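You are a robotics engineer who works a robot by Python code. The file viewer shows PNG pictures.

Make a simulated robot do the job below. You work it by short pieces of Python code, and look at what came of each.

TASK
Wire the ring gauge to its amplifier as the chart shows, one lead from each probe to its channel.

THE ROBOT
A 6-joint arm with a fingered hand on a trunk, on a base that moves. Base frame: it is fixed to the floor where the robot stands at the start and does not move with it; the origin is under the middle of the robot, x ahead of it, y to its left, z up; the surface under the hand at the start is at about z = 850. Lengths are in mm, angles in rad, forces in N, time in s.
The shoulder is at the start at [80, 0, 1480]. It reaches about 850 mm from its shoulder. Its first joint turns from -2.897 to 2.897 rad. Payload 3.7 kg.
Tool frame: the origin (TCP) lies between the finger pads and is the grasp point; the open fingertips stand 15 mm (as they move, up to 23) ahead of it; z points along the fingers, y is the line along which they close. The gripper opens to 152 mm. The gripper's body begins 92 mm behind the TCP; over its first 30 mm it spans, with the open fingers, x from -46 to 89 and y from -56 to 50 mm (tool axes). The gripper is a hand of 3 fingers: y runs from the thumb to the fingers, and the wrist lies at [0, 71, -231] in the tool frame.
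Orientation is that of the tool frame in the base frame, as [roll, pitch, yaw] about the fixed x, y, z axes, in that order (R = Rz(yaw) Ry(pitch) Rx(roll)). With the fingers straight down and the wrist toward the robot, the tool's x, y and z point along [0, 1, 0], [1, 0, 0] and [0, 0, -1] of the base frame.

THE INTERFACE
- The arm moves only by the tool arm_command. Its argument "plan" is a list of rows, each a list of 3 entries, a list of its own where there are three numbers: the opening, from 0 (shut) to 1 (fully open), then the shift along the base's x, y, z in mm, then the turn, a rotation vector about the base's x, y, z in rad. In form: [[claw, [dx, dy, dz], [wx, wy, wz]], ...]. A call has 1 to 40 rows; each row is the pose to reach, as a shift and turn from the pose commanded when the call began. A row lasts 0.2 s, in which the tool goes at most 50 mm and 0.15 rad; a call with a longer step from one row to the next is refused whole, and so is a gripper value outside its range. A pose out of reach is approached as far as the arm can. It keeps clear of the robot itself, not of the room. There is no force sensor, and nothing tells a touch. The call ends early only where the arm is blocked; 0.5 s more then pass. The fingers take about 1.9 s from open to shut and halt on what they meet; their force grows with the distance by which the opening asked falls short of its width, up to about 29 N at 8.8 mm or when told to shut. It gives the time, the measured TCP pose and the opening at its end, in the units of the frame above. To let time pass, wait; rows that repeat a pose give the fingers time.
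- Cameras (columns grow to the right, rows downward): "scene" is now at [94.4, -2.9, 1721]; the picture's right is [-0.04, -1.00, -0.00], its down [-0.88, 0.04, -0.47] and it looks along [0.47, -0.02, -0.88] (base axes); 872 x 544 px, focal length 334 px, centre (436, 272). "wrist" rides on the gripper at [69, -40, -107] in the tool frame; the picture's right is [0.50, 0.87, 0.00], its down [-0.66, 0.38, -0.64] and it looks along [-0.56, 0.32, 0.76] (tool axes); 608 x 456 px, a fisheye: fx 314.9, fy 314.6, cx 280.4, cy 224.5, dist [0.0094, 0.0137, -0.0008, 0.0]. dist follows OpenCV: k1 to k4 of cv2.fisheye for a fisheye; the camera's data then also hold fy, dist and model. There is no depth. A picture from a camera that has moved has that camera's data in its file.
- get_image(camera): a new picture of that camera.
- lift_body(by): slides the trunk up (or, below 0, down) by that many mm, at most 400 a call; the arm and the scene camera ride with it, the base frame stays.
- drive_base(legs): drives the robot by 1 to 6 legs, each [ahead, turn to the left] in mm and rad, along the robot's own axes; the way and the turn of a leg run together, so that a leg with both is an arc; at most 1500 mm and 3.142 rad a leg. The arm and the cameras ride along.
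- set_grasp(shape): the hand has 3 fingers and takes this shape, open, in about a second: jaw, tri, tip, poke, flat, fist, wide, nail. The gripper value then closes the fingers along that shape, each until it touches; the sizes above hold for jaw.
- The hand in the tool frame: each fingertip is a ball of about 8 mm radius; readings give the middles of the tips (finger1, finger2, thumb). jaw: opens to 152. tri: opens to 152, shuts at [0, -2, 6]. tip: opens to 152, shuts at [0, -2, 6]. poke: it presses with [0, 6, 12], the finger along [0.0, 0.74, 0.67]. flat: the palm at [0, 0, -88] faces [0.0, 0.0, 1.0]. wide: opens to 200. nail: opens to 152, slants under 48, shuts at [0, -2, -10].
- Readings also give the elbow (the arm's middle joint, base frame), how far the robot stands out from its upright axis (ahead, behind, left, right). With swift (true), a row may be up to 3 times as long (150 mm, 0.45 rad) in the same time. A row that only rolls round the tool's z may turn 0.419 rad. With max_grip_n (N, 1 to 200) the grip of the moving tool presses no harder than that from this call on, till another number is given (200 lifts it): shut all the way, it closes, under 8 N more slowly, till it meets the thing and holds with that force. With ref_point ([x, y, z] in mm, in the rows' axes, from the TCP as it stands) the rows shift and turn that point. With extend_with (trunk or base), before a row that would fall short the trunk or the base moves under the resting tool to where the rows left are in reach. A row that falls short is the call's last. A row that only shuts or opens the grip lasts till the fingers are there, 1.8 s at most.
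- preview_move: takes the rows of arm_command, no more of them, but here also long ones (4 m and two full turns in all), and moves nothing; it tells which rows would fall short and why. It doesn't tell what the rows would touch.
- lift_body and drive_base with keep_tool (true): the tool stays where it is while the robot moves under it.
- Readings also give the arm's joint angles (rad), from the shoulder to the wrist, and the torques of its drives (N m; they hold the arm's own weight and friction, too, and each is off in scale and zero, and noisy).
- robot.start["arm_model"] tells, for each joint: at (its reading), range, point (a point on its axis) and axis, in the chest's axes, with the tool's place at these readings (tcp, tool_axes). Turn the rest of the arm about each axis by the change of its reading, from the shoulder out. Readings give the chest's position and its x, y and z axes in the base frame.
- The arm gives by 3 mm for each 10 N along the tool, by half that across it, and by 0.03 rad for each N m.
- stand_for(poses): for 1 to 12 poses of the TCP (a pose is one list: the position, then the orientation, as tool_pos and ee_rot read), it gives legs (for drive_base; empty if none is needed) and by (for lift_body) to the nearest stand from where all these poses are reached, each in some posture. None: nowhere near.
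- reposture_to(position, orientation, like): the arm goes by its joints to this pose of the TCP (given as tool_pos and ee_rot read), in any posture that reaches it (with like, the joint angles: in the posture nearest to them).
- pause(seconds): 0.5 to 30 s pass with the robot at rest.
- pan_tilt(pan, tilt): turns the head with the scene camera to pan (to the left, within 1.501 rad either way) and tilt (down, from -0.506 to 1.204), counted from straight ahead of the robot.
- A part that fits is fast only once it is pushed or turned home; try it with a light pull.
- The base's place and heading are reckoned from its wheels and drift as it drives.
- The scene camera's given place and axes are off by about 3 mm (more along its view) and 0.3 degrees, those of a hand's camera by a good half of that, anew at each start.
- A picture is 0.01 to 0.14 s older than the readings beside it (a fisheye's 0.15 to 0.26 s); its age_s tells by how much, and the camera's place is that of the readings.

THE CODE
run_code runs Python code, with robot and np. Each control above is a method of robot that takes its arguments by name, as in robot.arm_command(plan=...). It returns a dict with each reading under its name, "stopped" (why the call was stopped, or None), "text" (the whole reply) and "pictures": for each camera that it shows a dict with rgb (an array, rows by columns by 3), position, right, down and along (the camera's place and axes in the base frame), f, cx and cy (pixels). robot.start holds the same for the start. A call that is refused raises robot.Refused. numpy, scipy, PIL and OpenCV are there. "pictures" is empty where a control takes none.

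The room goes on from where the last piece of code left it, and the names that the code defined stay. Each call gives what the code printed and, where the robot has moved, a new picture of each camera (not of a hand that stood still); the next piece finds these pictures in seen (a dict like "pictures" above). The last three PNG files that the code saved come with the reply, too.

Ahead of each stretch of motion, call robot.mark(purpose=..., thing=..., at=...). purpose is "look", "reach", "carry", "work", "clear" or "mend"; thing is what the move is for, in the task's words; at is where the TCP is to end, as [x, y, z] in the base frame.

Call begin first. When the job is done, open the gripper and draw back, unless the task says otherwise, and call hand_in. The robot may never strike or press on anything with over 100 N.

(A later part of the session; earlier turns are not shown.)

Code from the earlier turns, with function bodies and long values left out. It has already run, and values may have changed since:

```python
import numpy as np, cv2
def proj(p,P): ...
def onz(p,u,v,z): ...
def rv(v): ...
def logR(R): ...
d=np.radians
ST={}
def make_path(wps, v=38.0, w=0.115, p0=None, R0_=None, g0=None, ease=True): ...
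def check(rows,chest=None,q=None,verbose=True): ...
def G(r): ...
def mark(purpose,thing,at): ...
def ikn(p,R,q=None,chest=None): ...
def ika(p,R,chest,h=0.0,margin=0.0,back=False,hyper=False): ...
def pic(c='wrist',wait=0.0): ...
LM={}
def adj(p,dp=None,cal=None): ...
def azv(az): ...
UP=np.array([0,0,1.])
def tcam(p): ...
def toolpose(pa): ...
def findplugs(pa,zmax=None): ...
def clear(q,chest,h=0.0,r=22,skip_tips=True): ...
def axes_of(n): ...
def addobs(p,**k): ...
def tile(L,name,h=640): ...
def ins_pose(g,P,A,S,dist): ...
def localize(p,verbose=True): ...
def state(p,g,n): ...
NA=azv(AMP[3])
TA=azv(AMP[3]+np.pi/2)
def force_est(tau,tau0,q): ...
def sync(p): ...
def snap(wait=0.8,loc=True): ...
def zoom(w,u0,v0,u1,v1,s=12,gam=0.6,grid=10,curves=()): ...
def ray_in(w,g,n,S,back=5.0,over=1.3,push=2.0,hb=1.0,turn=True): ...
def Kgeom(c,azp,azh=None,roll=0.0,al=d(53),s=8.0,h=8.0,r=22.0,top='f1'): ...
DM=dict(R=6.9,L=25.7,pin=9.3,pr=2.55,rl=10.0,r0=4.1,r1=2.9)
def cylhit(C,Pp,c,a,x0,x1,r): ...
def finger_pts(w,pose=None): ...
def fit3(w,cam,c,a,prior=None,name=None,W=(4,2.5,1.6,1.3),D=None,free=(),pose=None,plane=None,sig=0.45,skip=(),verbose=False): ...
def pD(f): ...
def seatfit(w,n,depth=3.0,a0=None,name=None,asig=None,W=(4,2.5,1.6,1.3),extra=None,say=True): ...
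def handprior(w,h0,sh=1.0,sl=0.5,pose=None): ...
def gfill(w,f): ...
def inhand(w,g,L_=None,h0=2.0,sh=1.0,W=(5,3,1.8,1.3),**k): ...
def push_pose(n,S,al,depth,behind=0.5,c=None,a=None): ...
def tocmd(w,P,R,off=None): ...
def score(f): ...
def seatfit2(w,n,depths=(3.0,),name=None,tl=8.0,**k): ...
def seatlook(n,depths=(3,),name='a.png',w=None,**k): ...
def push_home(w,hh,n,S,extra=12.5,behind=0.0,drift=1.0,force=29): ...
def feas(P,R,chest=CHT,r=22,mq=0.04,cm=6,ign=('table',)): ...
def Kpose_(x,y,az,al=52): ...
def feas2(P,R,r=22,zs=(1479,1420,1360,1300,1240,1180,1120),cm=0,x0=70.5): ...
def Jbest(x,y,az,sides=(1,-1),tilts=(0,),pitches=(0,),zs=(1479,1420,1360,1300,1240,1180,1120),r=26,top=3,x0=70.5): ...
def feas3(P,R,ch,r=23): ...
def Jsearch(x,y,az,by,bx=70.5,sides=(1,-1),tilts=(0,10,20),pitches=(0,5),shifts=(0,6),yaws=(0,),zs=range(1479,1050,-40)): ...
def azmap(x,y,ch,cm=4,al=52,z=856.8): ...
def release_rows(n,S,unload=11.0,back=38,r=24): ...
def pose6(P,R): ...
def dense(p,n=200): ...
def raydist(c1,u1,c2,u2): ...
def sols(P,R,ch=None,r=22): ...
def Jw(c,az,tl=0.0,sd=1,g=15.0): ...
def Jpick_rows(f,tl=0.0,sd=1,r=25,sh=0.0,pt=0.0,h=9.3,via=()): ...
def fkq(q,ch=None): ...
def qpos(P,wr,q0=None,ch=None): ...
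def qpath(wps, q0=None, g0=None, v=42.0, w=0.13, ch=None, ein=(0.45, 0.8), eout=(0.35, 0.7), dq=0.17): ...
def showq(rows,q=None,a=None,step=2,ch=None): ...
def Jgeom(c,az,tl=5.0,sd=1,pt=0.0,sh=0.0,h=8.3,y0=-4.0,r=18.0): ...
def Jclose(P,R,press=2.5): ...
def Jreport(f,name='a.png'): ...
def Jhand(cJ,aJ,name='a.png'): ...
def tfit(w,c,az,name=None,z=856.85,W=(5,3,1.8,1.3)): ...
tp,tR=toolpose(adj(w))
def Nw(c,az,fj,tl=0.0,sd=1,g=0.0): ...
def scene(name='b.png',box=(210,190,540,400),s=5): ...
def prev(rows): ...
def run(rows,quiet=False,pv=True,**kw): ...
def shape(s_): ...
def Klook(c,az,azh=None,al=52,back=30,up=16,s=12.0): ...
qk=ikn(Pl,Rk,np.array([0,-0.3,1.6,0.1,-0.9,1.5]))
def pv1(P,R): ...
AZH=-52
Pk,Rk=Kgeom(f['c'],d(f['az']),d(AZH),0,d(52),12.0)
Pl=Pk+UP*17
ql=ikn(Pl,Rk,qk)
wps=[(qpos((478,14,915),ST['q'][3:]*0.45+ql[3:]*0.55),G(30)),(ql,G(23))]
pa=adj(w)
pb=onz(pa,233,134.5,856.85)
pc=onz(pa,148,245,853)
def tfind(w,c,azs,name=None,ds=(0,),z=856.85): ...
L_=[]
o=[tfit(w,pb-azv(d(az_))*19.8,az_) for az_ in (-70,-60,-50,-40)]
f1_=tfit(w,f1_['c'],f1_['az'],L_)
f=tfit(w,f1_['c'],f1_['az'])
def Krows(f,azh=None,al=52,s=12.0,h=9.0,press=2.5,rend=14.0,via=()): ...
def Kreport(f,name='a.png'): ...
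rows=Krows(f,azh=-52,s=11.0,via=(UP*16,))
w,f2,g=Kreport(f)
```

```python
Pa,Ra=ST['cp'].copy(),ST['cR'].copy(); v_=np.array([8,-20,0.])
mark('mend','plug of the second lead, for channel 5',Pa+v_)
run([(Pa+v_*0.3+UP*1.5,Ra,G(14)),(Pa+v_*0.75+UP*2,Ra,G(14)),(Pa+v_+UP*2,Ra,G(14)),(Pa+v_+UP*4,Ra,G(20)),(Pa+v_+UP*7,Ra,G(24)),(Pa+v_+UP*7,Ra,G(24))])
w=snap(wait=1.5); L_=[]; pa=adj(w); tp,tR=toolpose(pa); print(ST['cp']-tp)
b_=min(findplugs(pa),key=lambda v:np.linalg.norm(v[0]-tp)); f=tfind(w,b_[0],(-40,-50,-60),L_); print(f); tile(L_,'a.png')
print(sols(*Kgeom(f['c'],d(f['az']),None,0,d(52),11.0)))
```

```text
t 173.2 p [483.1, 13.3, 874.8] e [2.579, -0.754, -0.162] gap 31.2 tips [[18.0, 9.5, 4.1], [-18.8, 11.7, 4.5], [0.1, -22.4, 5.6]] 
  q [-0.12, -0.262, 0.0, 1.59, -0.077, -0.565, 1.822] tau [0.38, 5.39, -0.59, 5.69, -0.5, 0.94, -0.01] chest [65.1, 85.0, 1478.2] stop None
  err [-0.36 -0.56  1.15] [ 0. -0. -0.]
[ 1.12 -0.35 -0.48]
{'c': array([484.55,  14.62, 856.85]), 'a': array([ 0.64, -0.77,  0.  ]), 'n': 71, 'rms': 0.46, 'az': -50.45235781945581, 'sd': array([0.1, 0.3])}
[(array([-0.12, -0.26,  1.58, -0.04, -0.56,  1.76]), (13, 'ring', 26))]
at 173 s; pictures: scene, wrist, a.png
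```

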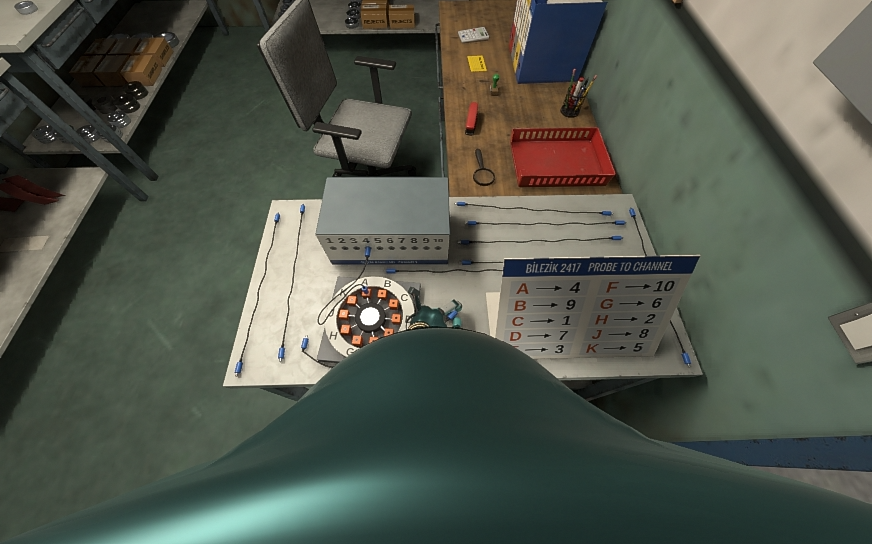

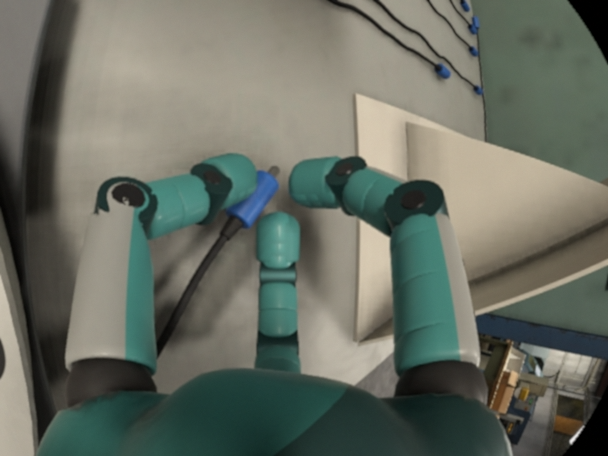

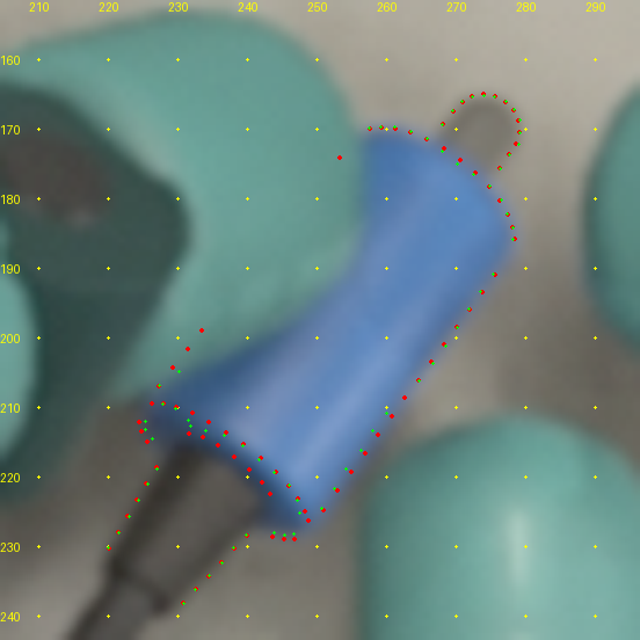

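```python
sync(w)
def Kclose(f,azh=None,al=52,s=11.0,h=9.0,press=2.5,rend=14.0):
    al=d(al); Pk,Rk=Kgeom(f['c'],d(f['az']),None if azh is None else d(azh),0.0,al,s,h,22.0,'f1'); dz=0.5*np.sin(al)
    return [(Pk,Rk,G(22)),(Pk-UP*(dz*2.5+press*0.4),Rk,G(19.5)),(Pk-UP*(dz*5+press*0.8),Rk,G(17)),(Pk-UP*(dz*6+press),Rk,G(rend))]
rows=Kclose(f,azh=-50); rows=[(rows[0][0]+UP*2,rows[0][1],G(23))]+rows; check(rows)
mark('reach','plug of the second lead, for channel 5',rows[-1][0])
run(rows,max_grip_n=7)
w,f2,g=Kreport(f)
for ro in (0,20,30,40):
    Sv=UP*np.cos(d(ro))-TA*np.sin(d(ro)); P,R=ins_pose(g,LM['s5'],NA,Sv,-3); q=[v for v in ika(P,R,ST['chest'],ST['h']) if abs(v[3])<2.2]; print(ro,q,[clear(v,ST['chest'],ST['h'],r=15) for v in q])
    P,R=push_pose('s5',Sv,d(66),9.5); q=[v for v in ika(P,R,ST['chest'],ST['h']) if abs(v[3])<2.2]; print('  push',q,[clear(v,ST['chest'],ST['h'],r=15) for v in q])
```

```text
rows 5 q end [-0.11 -0.26  1.56 -0.02 -0.54  1.74] min q5 -0.57 min q3 1.56 {'amp': (133, 34, 0), 'chart': (100, 29, 0), 'gauge': (18, 24, 0), 'wall': (622, 17, 0), 'table': (9, 24, 4), 'ring': (12, 26, 3), 'plugs': (126, 34, 3)}
t 175.0 p [483.7, 15.3, 868.3] e [2.571, -0.752, -0.118] gap 22.2 tips [[11.1, 6.1, 3.6], [-12.7, 7.4, 3.4], [0.0, -14.8, 3.7]] 
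  q [-0.108, -0.255, 0.0, 1.564, -0.026, -0.55, 1.745] tau [0.96, 4.34, -0.65, 4.5, -0.22, 0.6, 0.04] chest [65.0, 85.0, 1478.3] stop None
  err [ 0.32 -0.74  1.65] [-0. -0.  0.]
cmd-tool [-0.59  0.39 -0.38] {'c': array([485.61,  14.75, 856.85]), 'a': array([ 0.62, -0.78, -0.  ]), 'n': 48, 'rms': 0.57, 'az': -51.42895241076871, 'sd': array([0.2, 0.4])}
fingers [  8.9   -0.21  17.95  -3.27 -13.53   2.37  -3.62  12.05   2.04] s=9.4 h=2.2
0 [array([-0.22,  0.11,  1.52,  0.53, -1.07,  0.88])] [{'amp': (1, 17), 'chart': (190, 12), 'gauge': (72, 23), 'wall': (640, 0), 'table': (97, 24), 'ring': (51, 23), 'plugs': (-3, 23)}]
  push [array([-0.27,  0.  ,  1.45,  0.6 , -0.68,  0.68])] [{'amp': (13, 17), 'chart': (199, 13), 'gauge': (57, 24), 'wall': (640, 0), 'table': (77, 24), 'ring': (33, 24), 'plugs': (3, 23)}]
20 [array([-0.05,  0.1 ,  1.41,  1.02, -1.06,  0.6 ])] [{'amp': (1, 17), 'chart': (132, 13), 'gauge': (60, 29), 'wall': (640, 0), 'table': (80, 29), 'ring': (38, 29), 'plugs': (3, 23)}]
  push [array([-0.14, -0.  ,  1.34,  1.24, -0.71,  0.25]), array([-0.14, -0.  ,  1.34, -1.9 ,  0.71, -2.89])] [{'amp': (13, 17), 'chart': (157, 13), 'gauge': (42, 29), 'wall': (640, 0), 'table': (62, 29), 'ring': (18, 29), 'plugs': (1, 23)}, {'amp': (13, 17), 'chart': (157, 13), 'gauge': (42, 29), 'wall': (640, 0), 'table': (62, 29), 'ring': (18, 29), 'plugs': (1, 23)}]
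30 [array([ 0.03,  0.11,  1.3 ,  1.25, -1.1 ,  0.45])] [{'amp': (1, 17), 'chart': (107, 13), 'gauge': (51, 29), 'wall': (639, 6), 'table': (71, 29), 'ring': (30, 29), 'plugs': (7, 23)}]
  push [array([-0.08,  0.02,  1.24,  1.52, -0.79,  0.07])] [{'amp': (13, 17), 'chart': (140, 13), 'gauge': (35, 29), 'wall': (640, 0), 'table': (55, 29), 'ring': (11, 29), 'plugs': (2, 23)}]
40 [array([ 0.08,  0.14,  1.15,  1.48, -1.17,  0.3 ])] [{'amp': (1, 17), 'chart': (88, 13), 'gauge': (43, 29), 'wall': (628, 13), 'table': (63, 29), 'ring': (22, 29), 'plugs': (9, 22)}]
  push [array([-0.04,  0.05,  1.11,  1.77, -0.9 , -0.07])] [{'amp': (13, 17), 'chart': (126, 13), 'gauge': (29, 29), 'wall': (640, 0), 'table': (49, 29), 'ring': (5, 29), 'plugs': (4, 23)}]
at 175 s; pictures: scene, wrist, a.png
```

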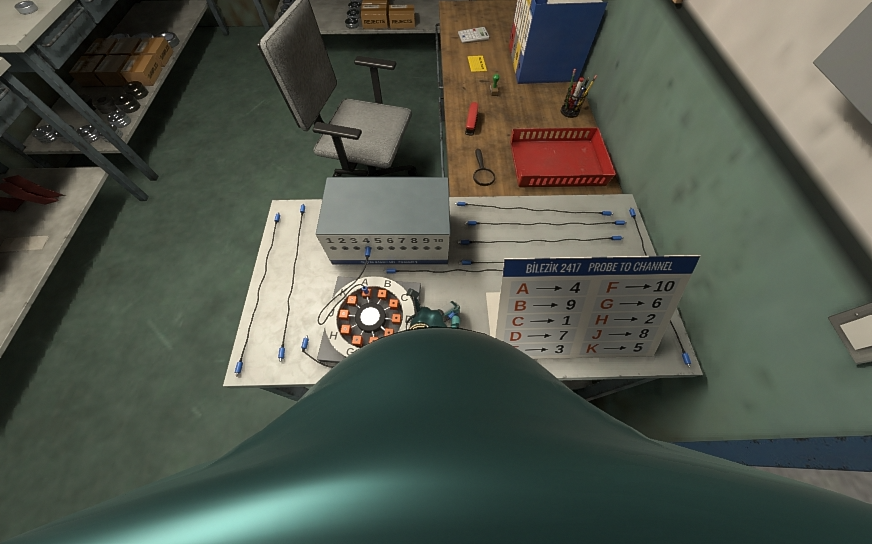

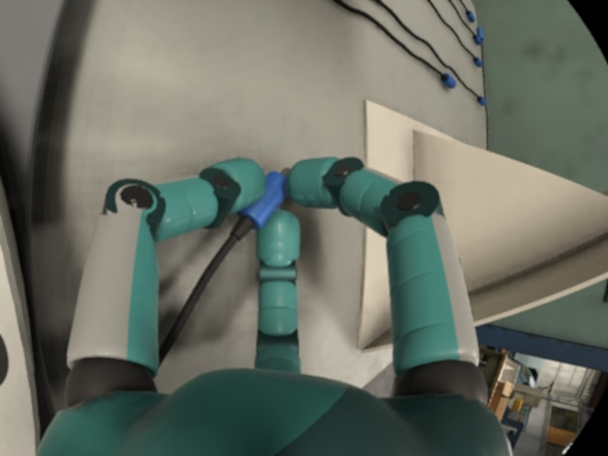

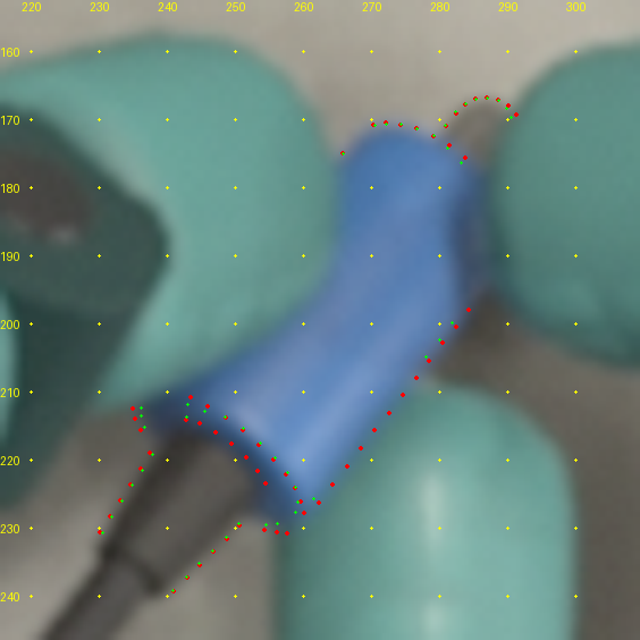

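```python
def Sroll(ro): return UP*np.cos(d(ro))-TA*np.sin(d(ro))
def look4(n,g,name='a.png',half=40,w=None,h0=None,**k):
    if w is None: w=pic(wait=0.6); w['id']='P%d'%w['id']; addobs(w); localize(w)
    L_=[]; h0=g.get('h',2.0)+0.4 if h0 is None else h0
    o=[]
    for da,dc in ((0,0),(5,0),(-5,0),(0,1.8),(0,-1.8)):
        a0=g['a']*np.cos(d(da))+g['up']*np.sin(d(da)); f_=fit3(w,tcam(w),g['c']+a0*dc,a0,prior=handprior(w,h0),W=(5,3,1.8)); o.append(f_)
    f_=max(o,key=score); gg=inhand(w,f_,L_,h0,W=(2,1.4),**k); gg['h']=h0-0.4; state(w,gg,n)
    ax,ay,nn=axes_of(n); m=proj(adj(w),LM[n]); th=np.linspace(0,2*np.pi,30)
    L_.append(zoom(w,m[0]-half,m[1]-half,m[0]+half,m[1]+half,s=8,gam=0.7,curves=[(proj(adj(w),[LM[n]+3*(ax*np.cos(t)+ay*np.sin(t)) for t in th]),(0,255,0))])); tile(L_,name)
    return w,gg
def showtip(rows,g,step=2):
    q=ikn(ST['cp'],ST['cR'])
    for i,r_ in enumerate(rows):
        q=ikn(r_[0],r_[1],q)
        if i%step==0 or i==len(rows)-1:
            a_=r_[1]@g['a']; print(i,np.round(r_[0]+r_[1]@g['tip']),q,'az %d el %d'%(np.degrees(np.arctan2(a_[1],a_[0])),np.degrees(np.arcsin(np.clip(a_[2],-1,1)))))
sync(w); S=Sroll(27); P,R=ins_pose(g,LM['s5'],NA,S,11); qh=ikn(P,R,np.array([0,0.1,1.3,1.2,-1.1,0.5])); g14=G(14)
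Pa,Ra=ST['cp'].copy(),ST['cR'].copy()
wps=[(Pa+np.array([3,-2,16.]),Ra,g14),(qpos((505,50,965),[0.25,-0.95,1.55]),g14),(qpos((535,135,1010),[0.7,-1.2,1.05]),g14),(P-NA*26+UP*14-TA*8,R,g14),(P,R,g14)]
rows=qpath(wps,ein=(0.15,0.4,0.8),eout=(0.2,0.45,0.8)); check(rows); showtip(rows,g)
mark('carry','plug of the second lead, to channel 5',P)
run(rows,max_grip_n=8)
w,g1=look4('s5',g)
```

```text
rows 15 q end [ 0.    0.06  1.39  1.18 -1.09  0.5 ] min q5 -1.20 min q3 1.39 {'amp': (15, 17, 14), 'chart': (99, 29, 1), 'gauge': (22, 24, 0), 'wall': (624, 17, 1), 'table': (15, 24, 0), 'ring': (15, 26, 0), 'plugs': (11, 22, 14)}
0 [500.  -4. 862.] [-0.11 -0.26  1.59 -0.03 -0.57  1.74] az -51 el 0
2 [513.   2. 907.] [-0.08 -0.28  1.78  0.05 -0.74  1.67] az -50 el -1
4 [522.  46. 952.] [-0.05 -0.28  2.01  0.31 -1.    1.5 ] az -41 el -7
6 [534.  93. 967.] [-0.02 -0.26  2.05  0.52 -1.15  1.26] az -27 el -8
8 [ 562.  137. 1003.] [-0.   -0.22  2.05  0.73 -1.2   1.02] az -15 el -2
10 [595. 184. 987.] [ 0.02 -0.13  1.8   1.01 -1.17  0.73] az -5 el 0
12 [628. 197. 953.] [ 0.03 -0.    1.5   1.16 -1.12  0.54] az -3 el 0
14 [647. 203. 944.] [ 0.    0.06  1.39  1.18 -1.09  0.5 ] az -3 el 0
t 178.5 p [622.7, 198.7, 952.2] e [-3.071, -1.003, 0.211] gap 16.8 tips [[4.9, 2.8, 1.3], [-12.4, 7.8, 4.8], [-0.1, -13.6, 4.9]] 
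  q [0.005, 0.061, 0.0, 1.386, 1.187, -1.086, 0.487] tau [0.77, 9.35, -0.64, 6.24, 0.62, 0.21, -0.05] chest [65.4, 84.7, 1478.2] stop None
  err [-0.19 -0.2  -0.56] [ 0.   -0.01  0.  ]
loc ['s2', 's3'] [-0.   -1.04 -0.03] [-0.7  0.  -0.5] res [0.21 0.09]
c [-6.59 -3.64 10.54] a [0.54 0.31 0.78] tip [ 5.61  3.22 28.02] rms 0.38 36 alpha 51.3 fing [  1.03   0.16  16.06  -4.13 -12.78   4.13  -3.91  11.9    4.03]
   sd [0.8 0.9]
tip: depth -10.20  right 1.38  down/near 3.14 | tilt -1.2 -1.6 deg | cmd-tool [1.27 1.95 1.32]
at 179 s; pictures: scene, wrist, a.png
```

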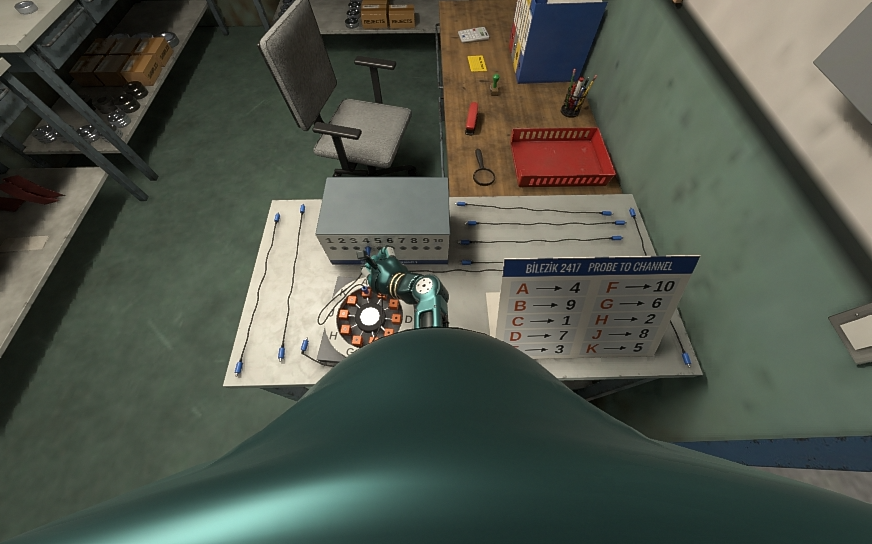

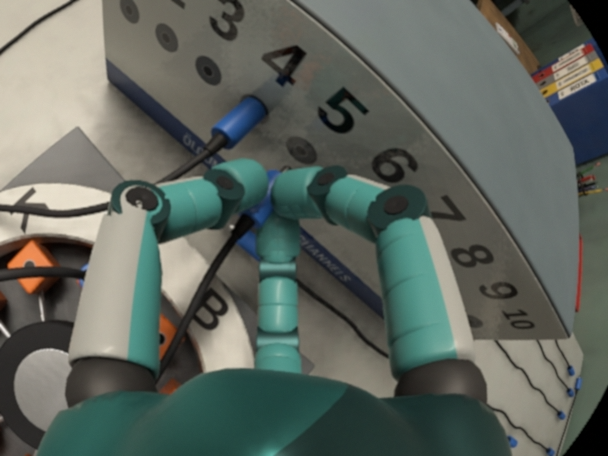

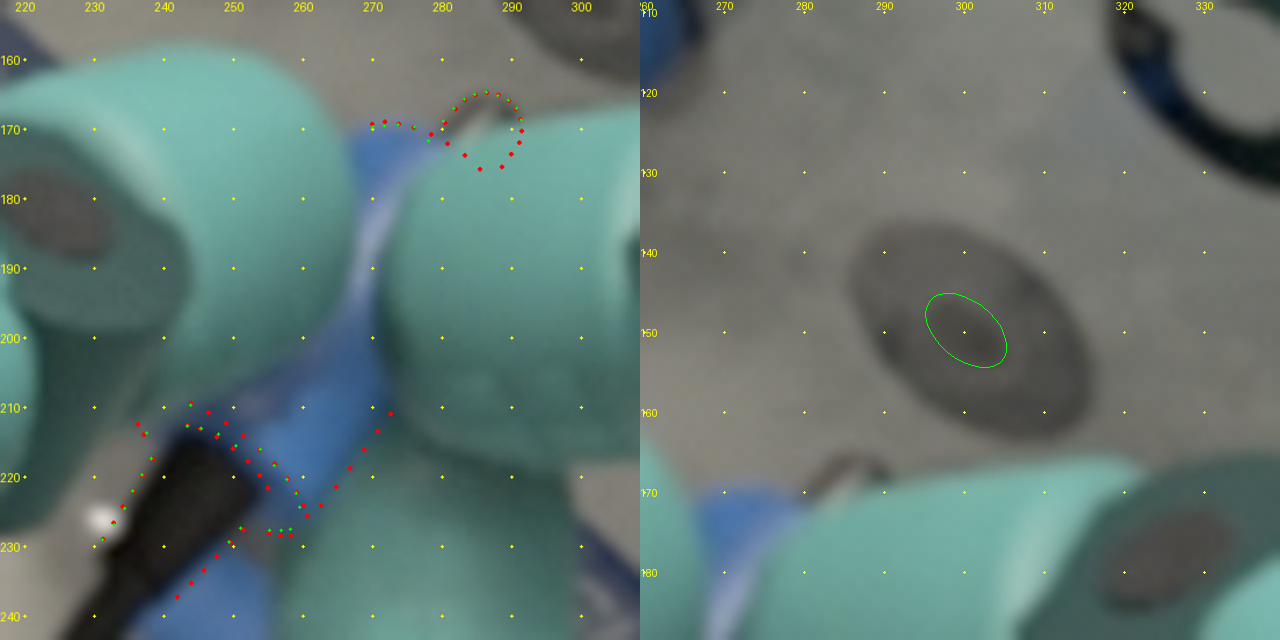

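```python
def stage1(w,g,n,S,push=4.5,over=0.8,force=9,name='a.png'):
    rows=ray_in(w,g,n,S,back=4.0,over=over,push=push); check(rows); tau0=ST['r']['joint torques']; off=ST['cp']-toolpose(adj(w))[0]
    mark('work','plug into '+('channel '+n[1:] if n[0]=='s' else 'probe '+n),rows[-1][0])
    run(rows,max_grip_n=force,pv=False)
    w=pic(wait=0.6); w['id']='P%d'%w['id']; addobs(w); localize(w); tp,tR=toolpose(adj(w)); L_=[]; ax,ay,nn=axes_of(n)
    print('force',force_est(ST['r']['joint torques'],tau0,ST['q']),'lag',(ST['cp']-tp-off)@np.stack([-nn,ax,ay],1))
    gg=inhand(w,g,L_,g.get('h',2.0)+0.6,W=(4,2.5,1.5),skip=('pin','ball')); gg['h']=g.get('h',2.0); state(w,gg,n)
    hh=seatfit(w,n,max(1.0,(tp+tR@gg['tip']-LM[n])@-nn),a0=tR@gg['a'],name=L_,extra=handprior(w,g.get('h',2.0)+0.6,pose=(tp,tR))); tile(L_,name)
    return w,gg,hh,off
w,g2,hh,off=stage1(w,g1,'s5',S)
```

```text
ray [ 0.52 -0.1  -0.85] turn [ 0.1  1.6 -1.2]
rows 6 q end [-0.01  0.11  1.36  1.16 -1.07  0.57] min q5 -1.08 min q3 1.36 {'amp': (-2, 17, 5), 'chart': (119, 13, 4), 'gauge': (59, 29, 3), 'wall': (640, 0, 0), 'table': (79, 29, 3), 'ring': (36, 29, 3), 'plugs': (7, 23, 4)}
t 180.1 p [636.2, 200.1, 954.8] e [-3.059, -0.973, 0.186] gap 15.7 tips [[3.7, 1.2, 0.0], [-11.7, 7.3, 5.1], [-0.1, -13.6, 4.9]] 
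  q [-0.007, 0.106, 0.0, 1.36, 1.161, -1.079, 0.552] tau [1.5, 12.81, -0.56, 6.19, 0.59, 1.1, -0.26] chest [62.4, 84.3, 1479.0] stop None
  err [-3.62  0.41 -1.14] [-0.   -0.    0.01]
loc ['s1', 's2', 's3', 'K'] [-0.21 -2.54  1.21] [-0.8  0.8 -0.2] res [0.33 0.25 0.13 0.12]
force [ 8.23  1.3  -3.04] lag [3.04 0.24 0.99]
c [-6.4  -3.55  9.78] a [0.56 0.35 0.75] tip [ 6.23  4.26 26.55] rms 0.63 32 alpha 48.5 fing [  0.03   0.94  14.81  -2.71 -12.1    3.73  -3.6   11.79   3.56]
   sd [0.9 2.6]
tip: depth 2.88  right 0.99  down/near -1.51 | tilt 2.3 -1.6 deg | cmd-tool [4.29 1.52 0.33]
s5: tip depth 2.9 right 0.1 down -0.0; tilt right 1.1 down 0.7; rms 0.36 n 30 [0.7 1.5]
at 180 s; pictures: scene, wrist, a.png
```

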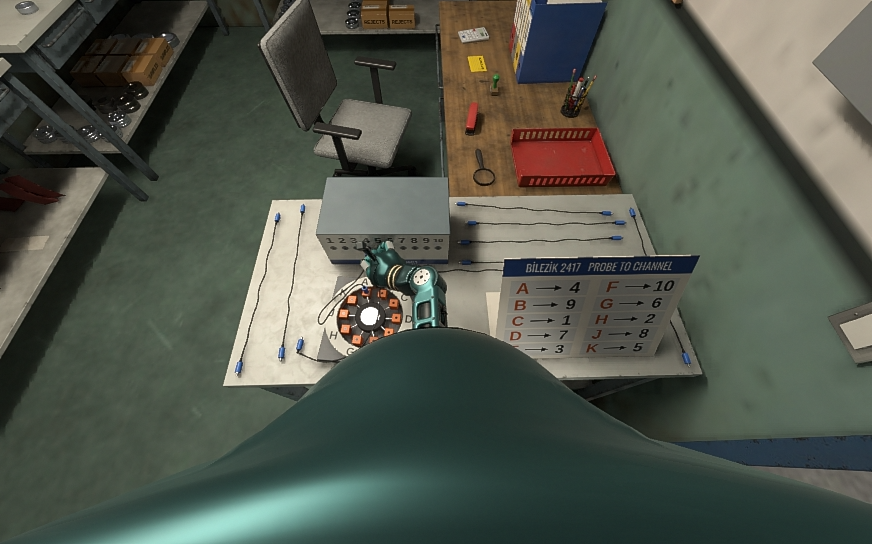

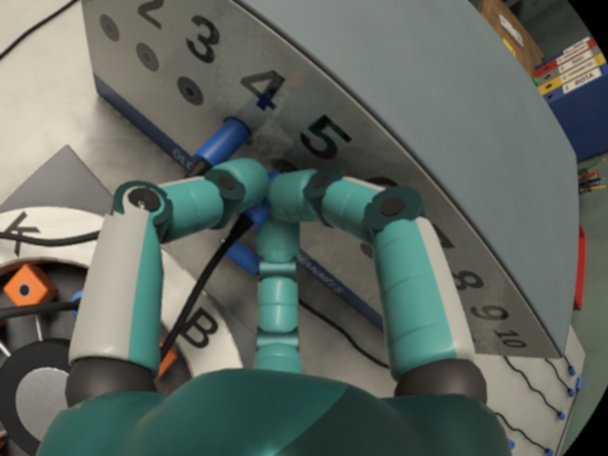

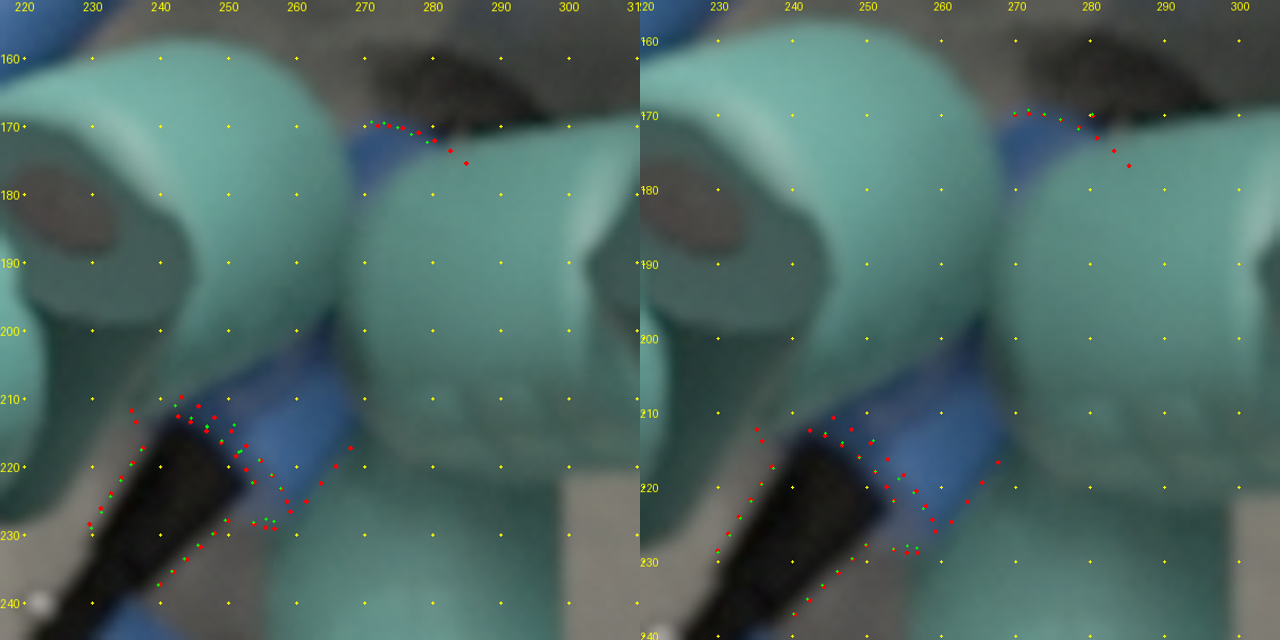

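```python
def regrip(w,hh,n,S2,off,al=63,r=21.0,behind=0.5,name='a.png'):
    ax,ay,nn=axes_of(n); A=-nn; P,R=push_pose(n,S2,d(al),hh['depth'],behind); tp,tR=toolpose(adj(w))
    Pc,Rc=tocmd(w,P,R,off); Pa,Ra=ST['cp'].copy(),ST['cR'].copy(); lag=(Pa-tp-off)@A
    rear=hh['c']-hh['a']*3; e=rear-LM[n]; e-=A*(e@A); P1=Pa-A*max(0,lag-0.5)-e*0.8; dR=logR(Rc@Ra.T); D=Pc-P1
    rows=[(P1,Ra,G(15)),(P1-A*1.0,Ra,G(18.5)),(P1-A*4,Ra,G(r)),(P1+D*0.55-A*2,rv(dR*0.4)@Ra,G(r)),(P1+D*0.88-A*0.7,rv(dR*0.8)@Ra,G(r)),(Pc,Rc,G(r))]
    check(rows); run(rows,max_grip_n=1,pv=False)
    return seatlook(n,(3,),name)
w,hh=regrip(w,hh,'s5',S,off)
```

```text
rows 6 q end [-0.09  0.01  1.32  1.36 -0.8   0.24] min q5 -1.07 min q3 1.32 {'amp': (-1, 17, 1), 'chart': (119, 13, 0), 'gauge': (39, 29, 5), 'wall': (639, 0, 0), 'table': (59, 29, 5), 'ring': (15, 29, 5), 'plugs': (-2, 22, 4)}
t 182.0 p [621.6, 204.5, 946.7] e [3.126, -1.158, 0.179] gap 25.1 tips [[9.6, 6.6, 1.2], [-15.6, 8.3, 4.7], [-0.5, -20.8, 6.1]] 
  q [-0.087, 0.003, 0.0, 1.321, 1.368, -0.808, 0.227] tau [0.66, 8.77, -0.73, 5.92, 0.49, 0.06, -0.12] chest [63.7, 84.4, 1478.5] stop None
  err [-0.26 -0.76 -0.95] [-0.   -0.    0.01]
s5: tip depth 3.4 right 0.2 down -0.2; tilt right 2.6 down -6.5; rms 0.31 n 50 [0.8 1.1]
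cmd-tool [0.44 2.33 1.26] rear off [-1.44  3.78] fingers from rear (in,right,down) [  1.02   8.17 -14.41  -5.36  11.54  10.04  -4.69 -18.56  -3.02]
at 182 s; pictures: scene, wrist, a.png
```

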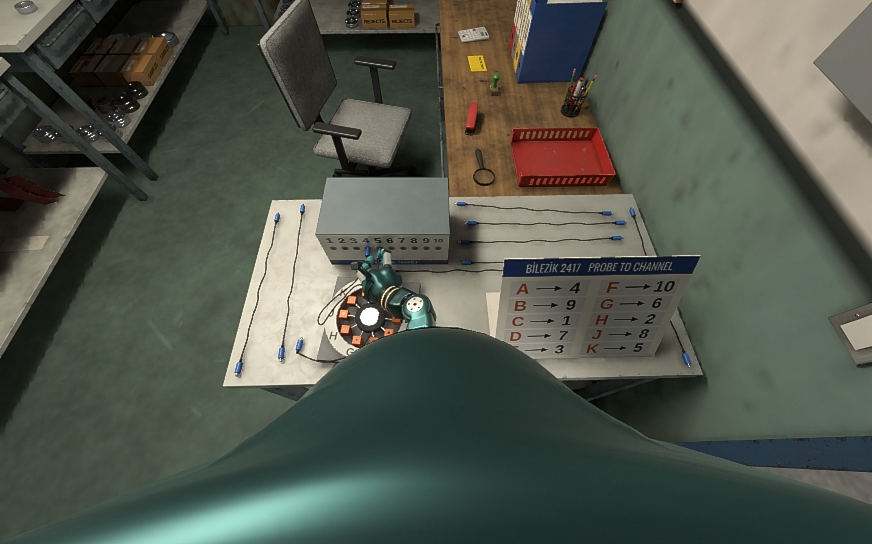

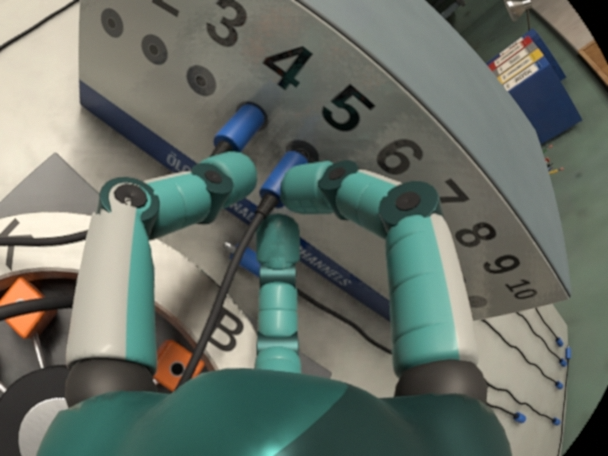

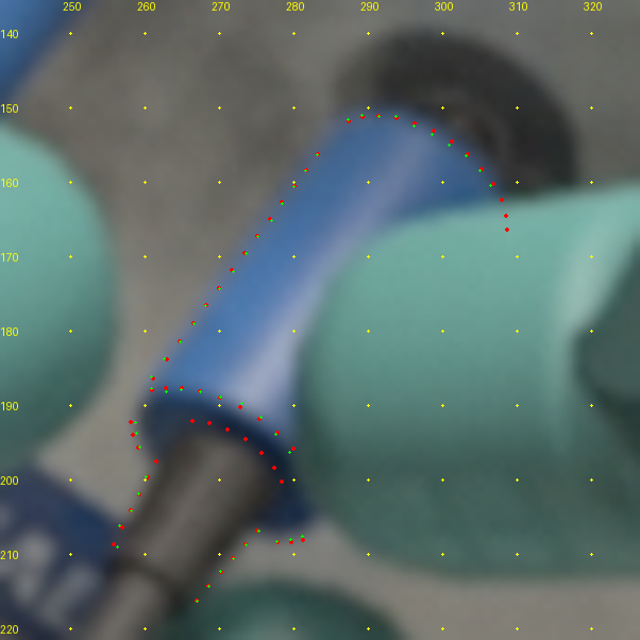

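```python
def push_home(w,hh,n,S,extra=12.5,behind=0.0,drift=1.0,force=29,k0=0.4,pre=None):
    ax,ay,nn=axes_of(n); A=-nn; tp,tR=toolpose(adj(w)); Rc=ST['cR']; off=ST['cp']-tp; cen=tR@np.array([0,0,5.5])
    rear=hh['c']-hh['a']*DM['L']/2; axis=LM[n]+A*((rear-LM[n])@A)
    P1=k0*rear+(1-k0)*axis-A*behind-cen+off; P2=axis-A*behind-cen+off; tot=DM['pin']-hh['depth']+extra
    rows=([(ST['cp'],Rc,G(pre))] if pre else [])+[(0.3*ST['cp']+0.7*P1,Rc,G(19)),(P1,Rc,G(15)),(P1,Rc,G(8))]
    rows+=[(P2+A*tot*k-S*drift*k,Rc,G(8)) for k in (0.1,0.32,0.58,0.82,1.0)]
    mark('work','plug home in '+('channel '+n[1:] if n[0]=='s' else 'probe '+n),rows[-1][0])
    tau0=ST['r']['joint torques']; check(rows); run(rows,max_grip_n=force,pv=False)
    F=force_est(ST['r']['joint torques'],tau0,ST['q']); print('force in,right,down',F@np.stack([A,ax,ay],1))
    w=pic(wait=0.5); w['id']='P%d'%w['id']; addobs(w); localize(w,False); tp2_,tR2=toolpose(adj(w))
    print('hand went in by %.1f (needed %.1f); lag'%((tp2_+tR2@np.array([0,0,5.5])-(axis-A*behind))@A,DM['pin']-hh['depth']),(ST['cp']-tp2_-off)@np.stack([A,ax,ay],1))
    print('fingers from home rear',((w['tips']@tR2.T+tp2_-(LM[n]-A*DM['L']))@np.stack([A,ax,ay],1)).ravel()); return w
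w=push_home(w,hh,'s5',S,extra=14,pre=23)
def quick(w,n,name='a.png'):
    L_=[]; o=[seatfit(w,n,dp,asig=4,say=False,W=(3,2,1.4)) for dp in (9.5,6.5,3.5)]; f_=max(o,key=score); hh=seatfit(w,n,f_['depth'],a0=f_['a'],asig=4,name=L_,W=(2,1.4))
    if L_: tile(L_,name)
    return hh
hh=quick(w,'s5')
```

```text
rows 9 q end [-0.09  0.07  1.25  1.38 -0.8   0.22] min q5 -0.80 min q3 1.25 {'amp': (0, 17, 8), 'chart': (141, 13, 8), 'gauge': (39, 29, 0), 'wall': (639, 0, 0), 'table': (59, 29, 0), 'ring': (15, 29, 0), 'plugs': (-3, 22, 0)}
t 184.9 p [639.8, 204.9, 947.3] e [3.126, -1.16, 0.181] gap 17.5 tips [[9.4, 4.9, 3.2], [-12.9, 7.0, 5.0], [-0.1, -14.0, 4.9]] 
  q [-0.082, 0.061, 0.0, 1.25, 1.379, -0.813, 0.208] tau [0.55, 12.92, -0.6, 5.97, 0.61, 0.52, -0.18] chest [61.0, 84.6, 1478.6] stop None
  err [-2.59  0.12  0.61] [-0.   -0.01  0.01]
force in,right,down [10.89 -4.41  4.39]
hand went in by 16.1 (needed 6.1); lag [ 4.04 -0.18  1.34]
fingers from home rear [ 12.93   4.07 -10.02   6.33   7.87  11.12   6.49 -13.79  -0.53]
too few edges 9
s5: tip depth 10.9 right 0.1 down -0.0; tilt right 2.7 down -0.8; rms 0.53 n 12 [2.4 3.9]
at 185 s; pictures: scene, wrist, a.png
```

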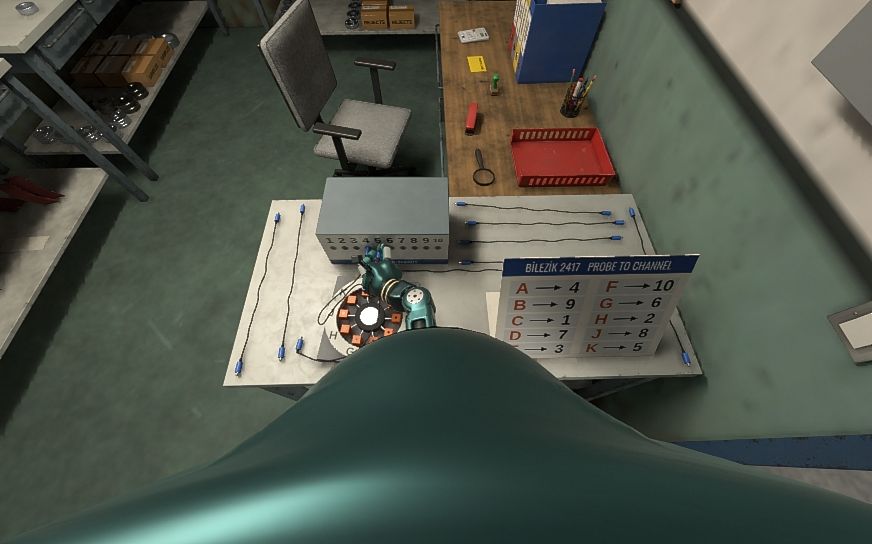

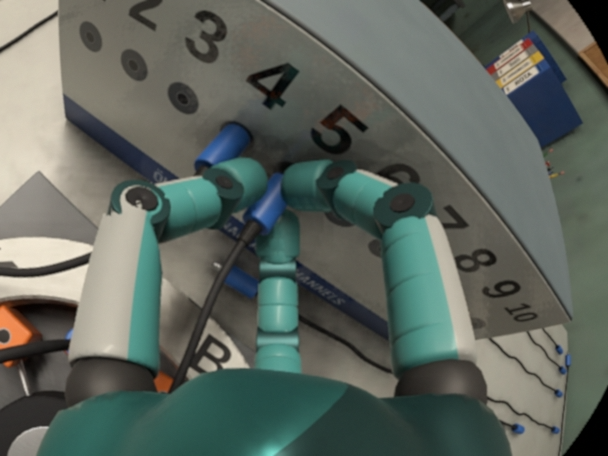

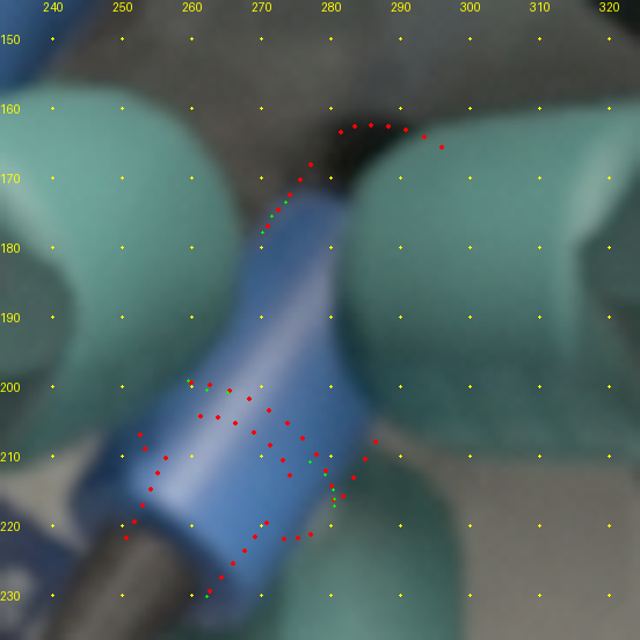

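```python
hh=seatfit2(w,'s5',(3,))
for al in (63,70,77,84):
    for ro in (-10,0,10,20,35,50):
        o=[]
        for dp,bh,r_ in ((3,4,20),(9.5,1,11.5)):
            P,R=push_pose('s5',Sroll(ro),d(al),dp,bh); qs=[v for v in ika(P,R,ST['chest'],ST['h']) if abs(v[3])<2.3 and v[4]<0]
            if qs: c_=clear(qs[0],ST['chest'],ST['h'],r=r_); o+=[c_['ring'],c_['plugs']]; q_=qs[0]
        print(al,ro,q_ if o else None,o)
```

```text
too few edges 9
too few edges 9
s5: tip depth 4.1 right 0.2 down -0.3; tilt right 4.1 down -7.8; rms 0.48 n 35 [0.8 1.3]
63 -10 [-0.34  0.05  1.48  0.29 -0.8   0.9 ] [(27, 24), (6, 25), (29, 24), (6, 23)]
63 0 [-0.27  0.02  1.47  0.57 -0.76  0.74] [(33, 23), (7, 22), (36, 24), (4, 23)]
63 10 [-0.19  0.02  1.43  0.87 -0.75  0.55] [(27, 29), (5, 22), (29, 29), (3, 23)]
63 20 [-0.12  0.02  1.36  1.17 -0.78  0.35] [(19, 29), (4, 22), (21, 29), (3, 23)]
63 35 [-0.04  0.05  1.19  1.57 -0.89  0.1 ] [(9, 29), (3, 22), (11, 29), (5, 23)]
63 50 [ 0.02  0.12  0.94  1.9  -1.08 -0.1 ] [(0, 29), (6, 22), (3, 29), (9, 22)]
70 -10 [-0.35  0.01  1.42  0.33 -0.61  0.79] [(21, 24), (-3, 25), (22, 24), (1, 25)]
70 0 [-0.28  0.    1.4   0.67 -0.57  0.57] [(29, 24), (4, 25), (30, 24), (4, 23)]
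70 10 [-0.22 -0.    1.35  1.03 -0.58  0.32] [(21, 29), (4, 22), (22, 29), (2, 23)]
70 20 [-0.16  0.    1.28  1.37 -0.63  0.09] [(13, 29), (3, 22), (15, 29), (2, 23)]
70 35 [-0.09  0.04  1.12  1.79 -0.79 -0.17] [(3, 29), (3, 22), (6, 29), (3, 23)]
70 50 [-0.05  0.12  0.87  2.1  -1.01 -0.33] [(-4, 29), (5, 22), (-1, 29), (7, 23)]
77 -10 [-0.35  0.    1.33  0.44 -0.42  0.61] [(14, 24), (-12, 25), (16, 24), (-5, 25)]
77 0 [-0.3  -0.01  1.3   0.9  -0.4   0.27] [(22, 24), (-5, 25), (24, 24), (-1, 25)]
77 10 [-0.25 -0.    1.24  1.35 -0.44 -0.07] [(14, 29), (2, 25), (16, 29), (2, 23)]
77 20 [-0.2   0.01  1.17  1.7  -0.54 -0.31] [(7, 29), (2, 22), (9, 29), (1, 23)]
77 35 [-0.16  0.06  1.    2.08 -0.74 -0.51] [(-2, 29), (2, 22), (1, 29), (1, 23)]
77 50 None []
84 -10 [-0.35  0.01  1.21  0.81 -0.24  0.16] [(8, 24), (-14, 25), (10, 24), (-5, 26)]
84 0 [-0.31  0.01  1.16  1.47 -0.28 -0.37] [(13, 32), (-12, 25), (13, 32), (-4, 25)]
84 10 [-0.27  0.03  1.09  1.89 -0.39 -0.67] [(8, 29), (-5, 25), (11, 29), (-1, 25)]
84 20 [-0.25  0.05  1.    2.15 -0.54 -0.8 ] [(1, 29), (2, 25), (4, 29), (-1, 23)]
84 35 None []
84 50 None []
at 185 s; pictures: none, as the robot has not moved
```

```python
def regrip(w,hh,n,S2,off,al=68,r=21.5,behind=4.0,name='a.png',depth=3.2,k0=0.3):
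    ax,ay,nn=axes_of(n); A=-nn; P,R=push_pose(n,S2,d(al),depth,behind); tp,tR=toolpose(adj(w))
    Pc,Rc=tocmd(w,P,R,off); Pa,Ra=ST['cp'].copy(),ST['cR'].copy(); lag=(Pa-tp-off)@A
    rear=hh['c']-hh['a']*3; e=rear-LM[n]; e-=A*(e@A); P1=Pa-A*max(0,lag-0.5)-e*0.8; dR=logR(Rc@Ra.T); D=Pc-P1
    run([(P1,Ra,G(15)),(P1-A*1.0,Ra,G(19))],max_grip_n=1,quiet=True)
    rows=[(P1-A*2.5,Ra,G(23.5))]; m=max(2,int(np.ceil(np.linalg.norm(dR)/0.135)))
    rows+=[(P1+D*min(1,(k+1.6)/(m+0.6)),rv(dR*(k+1)/m)@Ra,G(23.5 if k==0 else r)) for k in range(m)]
    check(rows); run(rows,max_grip_n=12,pv=False)
    return seatlook(n,(3,),name)
S2=Sroll(12); mark('mend','plug in channel 5',push_pose('s5',S2,d(68),3.2,4)[0])
w,hh=regrip(w,hh,'s5',S2,np.array([0.44,2.33,1.26]))
```

```text
rows 4 q end [-0.21 -0.03  1.41  1.02 -0.62  0.39] min q5 -0.81 min q3 1.28 {'amp': (0, 17, 0), 'chart': (141, 13, 0), 'gauge': (40, 29, 0), 'wall': (641, 0, 0), 'table': (60, 29, 0), 'ring': (17, 29, 0), 'plugs': (-7, 22, 0)}
t 187.2 p [618.4, 205.9, 947.1] e [2.508, -1.093, 0.71] gap 26.5 tips [[19.7, 10.9, 7.1], [-20.1, 10.5, 7.3], [-0.6, -21.7, 6.1]] 
  q [-0.215, -0.031, 0.0, 1.407, 1.018, -0.62, 0.386] tau [0.93, 9.07, -0.74, 5.63, 0.27, 0.52, -0.1] chest [63.5, 85.8, 1478.1] stop None
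  err [ 0.75 -0.66 -0.28] [-0.  0.  0.]
too few edges 9
too few edges 8
s5: tip depth 4.1 right 0.2 down -0.1; tilt right 4.1 down -5.3; rms 0.43 n 54 [0.8 0.9]
cmd-tool [-0.32  1.84  1.41] rear off [-2.32  3.18] fingers from rear (in,right,down) [  5.54   5.69 -22.88  -7.49  18.06  12.63  -8.02 -18.52   3.69]
at 187 s; pictures: scene, wrist, a.png
```

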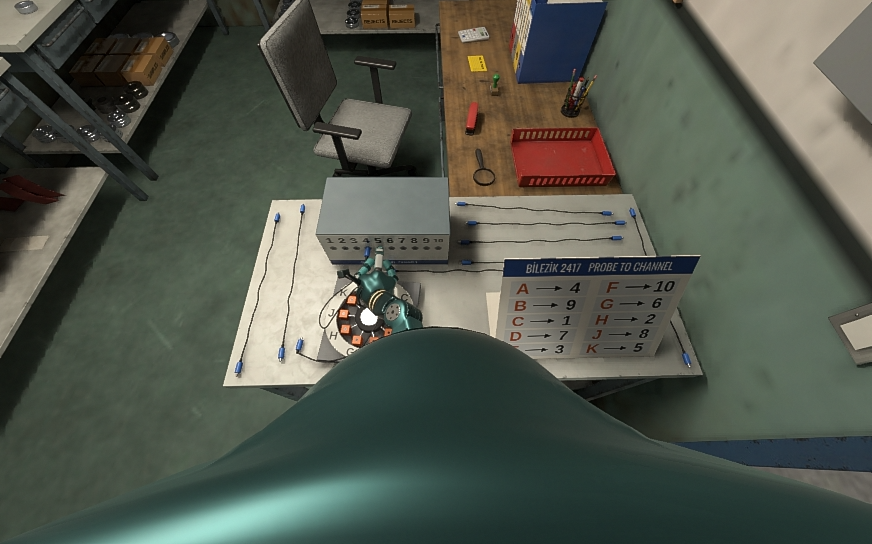

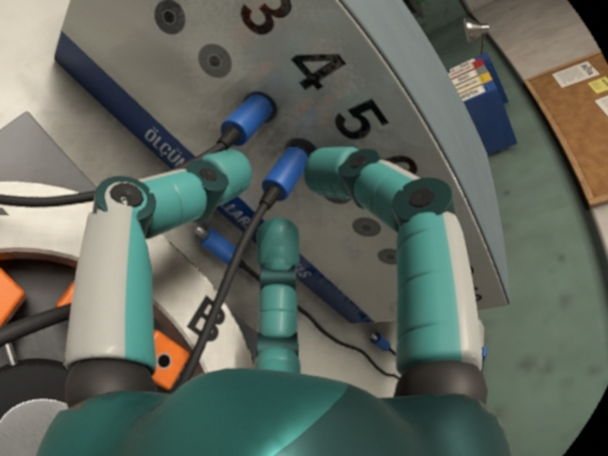

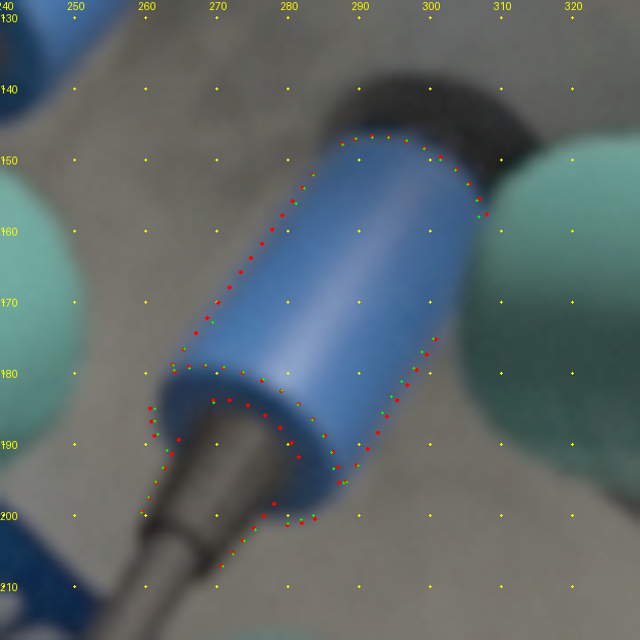

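```python
def push_home(w,hh,n,S,extra=16.0,behind=4.5,drift=1.0,force=29,k0=0.5,pre=None):
    ax,ay,nn=axes_of(n); A=-nn; tp,tR=toolpose(adj(w)); Rc=ST['cR']; off=ST['cp']-tp; cen=tR@np.array([0,0,5.5])
    rear=hh['c']-hh['a']*DM['L']/2; axis=LM[n]+A*((rear-LM[n])@A)
    P1=k0*rear+(1-k0)*axis-A*behind-cen+off; P2=axis-A*behind-cen+off; tot=DM['pin']-hh['depth']+extra
    rows=[(0.3*ST['cp']+0.7*P1,Rc,G(18)),(P1,Rc,G(13)),(P1,Rc,G(8))]
    rows+=[(P2+A*tot*k-S*drift*k,Rc,G(8)) for k in (0.08,0.28,0.55,0.8,1.0)]
    mark('work','plug home in '+('channel '+n[1:] if n[0]=='s' else 'probe '+n),rows[-1][0])
    tau0=ST['r']['joint torques']; check(rows); run(rows,max_grip_n=force,pv=False)
    F=force_est(ST['r']['joint torques'],tau0,ST['q']); print('force in,right,down',F@np.stack([A,ax,ay],1))
    w=pic(wait=0.5); w['id']='P%d'%w['id']; addobs(w); localize(w,False); tp2_,tR2=toolpose(adj(w))
    print('hand went in by %.1f (needed %.1f); lag'%((tp2_+tR2@np.array([0,0,5.5])-(axis-A*behind))@A,DM['pin']-hh['depth']),(ST['cp']-tp2_-off)@np.stack([A,ax,ay],1))
    print('fingers from home rear',((w['tips']@tR2.T+tp2_-(LM[n]-A*DM['L']))@np.stack([A,ax,ay],1)).ravel()); return w
w=push_home(w,hh,'s5',S2,extra=17)
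hh=quick(w,'s5')
```

```text
rows 8 q end [-0.19  0.03  1.33  1.04 -0.63  0.35] min q5 -0.63 min q3 1.33 {'amp': (3, 17, 7), 'chart': (175, 13, 7), 'gauge': (46, 29, 0), 'wall': (641, 0, 0), 'table': (66, 29, 0), 'ring': (22, 29, 0), 'plugs': (-4, 23, 7)}
t 190.3 p [623.7, 208.0, 941.8] e [2.527, -1.084, 0.7] gap 13.3 tips [[5.3, 3.0, 1.1], [-8.3, 5.0, 4.6], [-0.6, -7.7, 3.0]] 
  q [-0.202, 0.007, 0.0, 1.353, 1.031, -0.637, 0.368] tau [3.55, 21.13, -0.58, 9.83, 0.08, 3.14, -0.72] chest [57.4, 85.1, 1478.9] stop None
  err [-16.26   3.13  -4.78] [-0.    0.01  0.01]
force in,right,down [23.94 -2.57  1.51]
hand went in by 6.2 (needed 5.4); lag [16.21  0.96 -5.74]
fingers from home rear [-5.17  0.25 -0.39 -6.17  6.25 12.42 -7.52 -8.09  8.44]
too few edges 1
too few edges 2
too few edges 5
too few edges 0
s5: tip depth 9.5 right 0.0 down 0.0; tilt right 0.0 down 0.0; rms 9.00 n 0 None
at 190 s; pictures: scene, wrist
```

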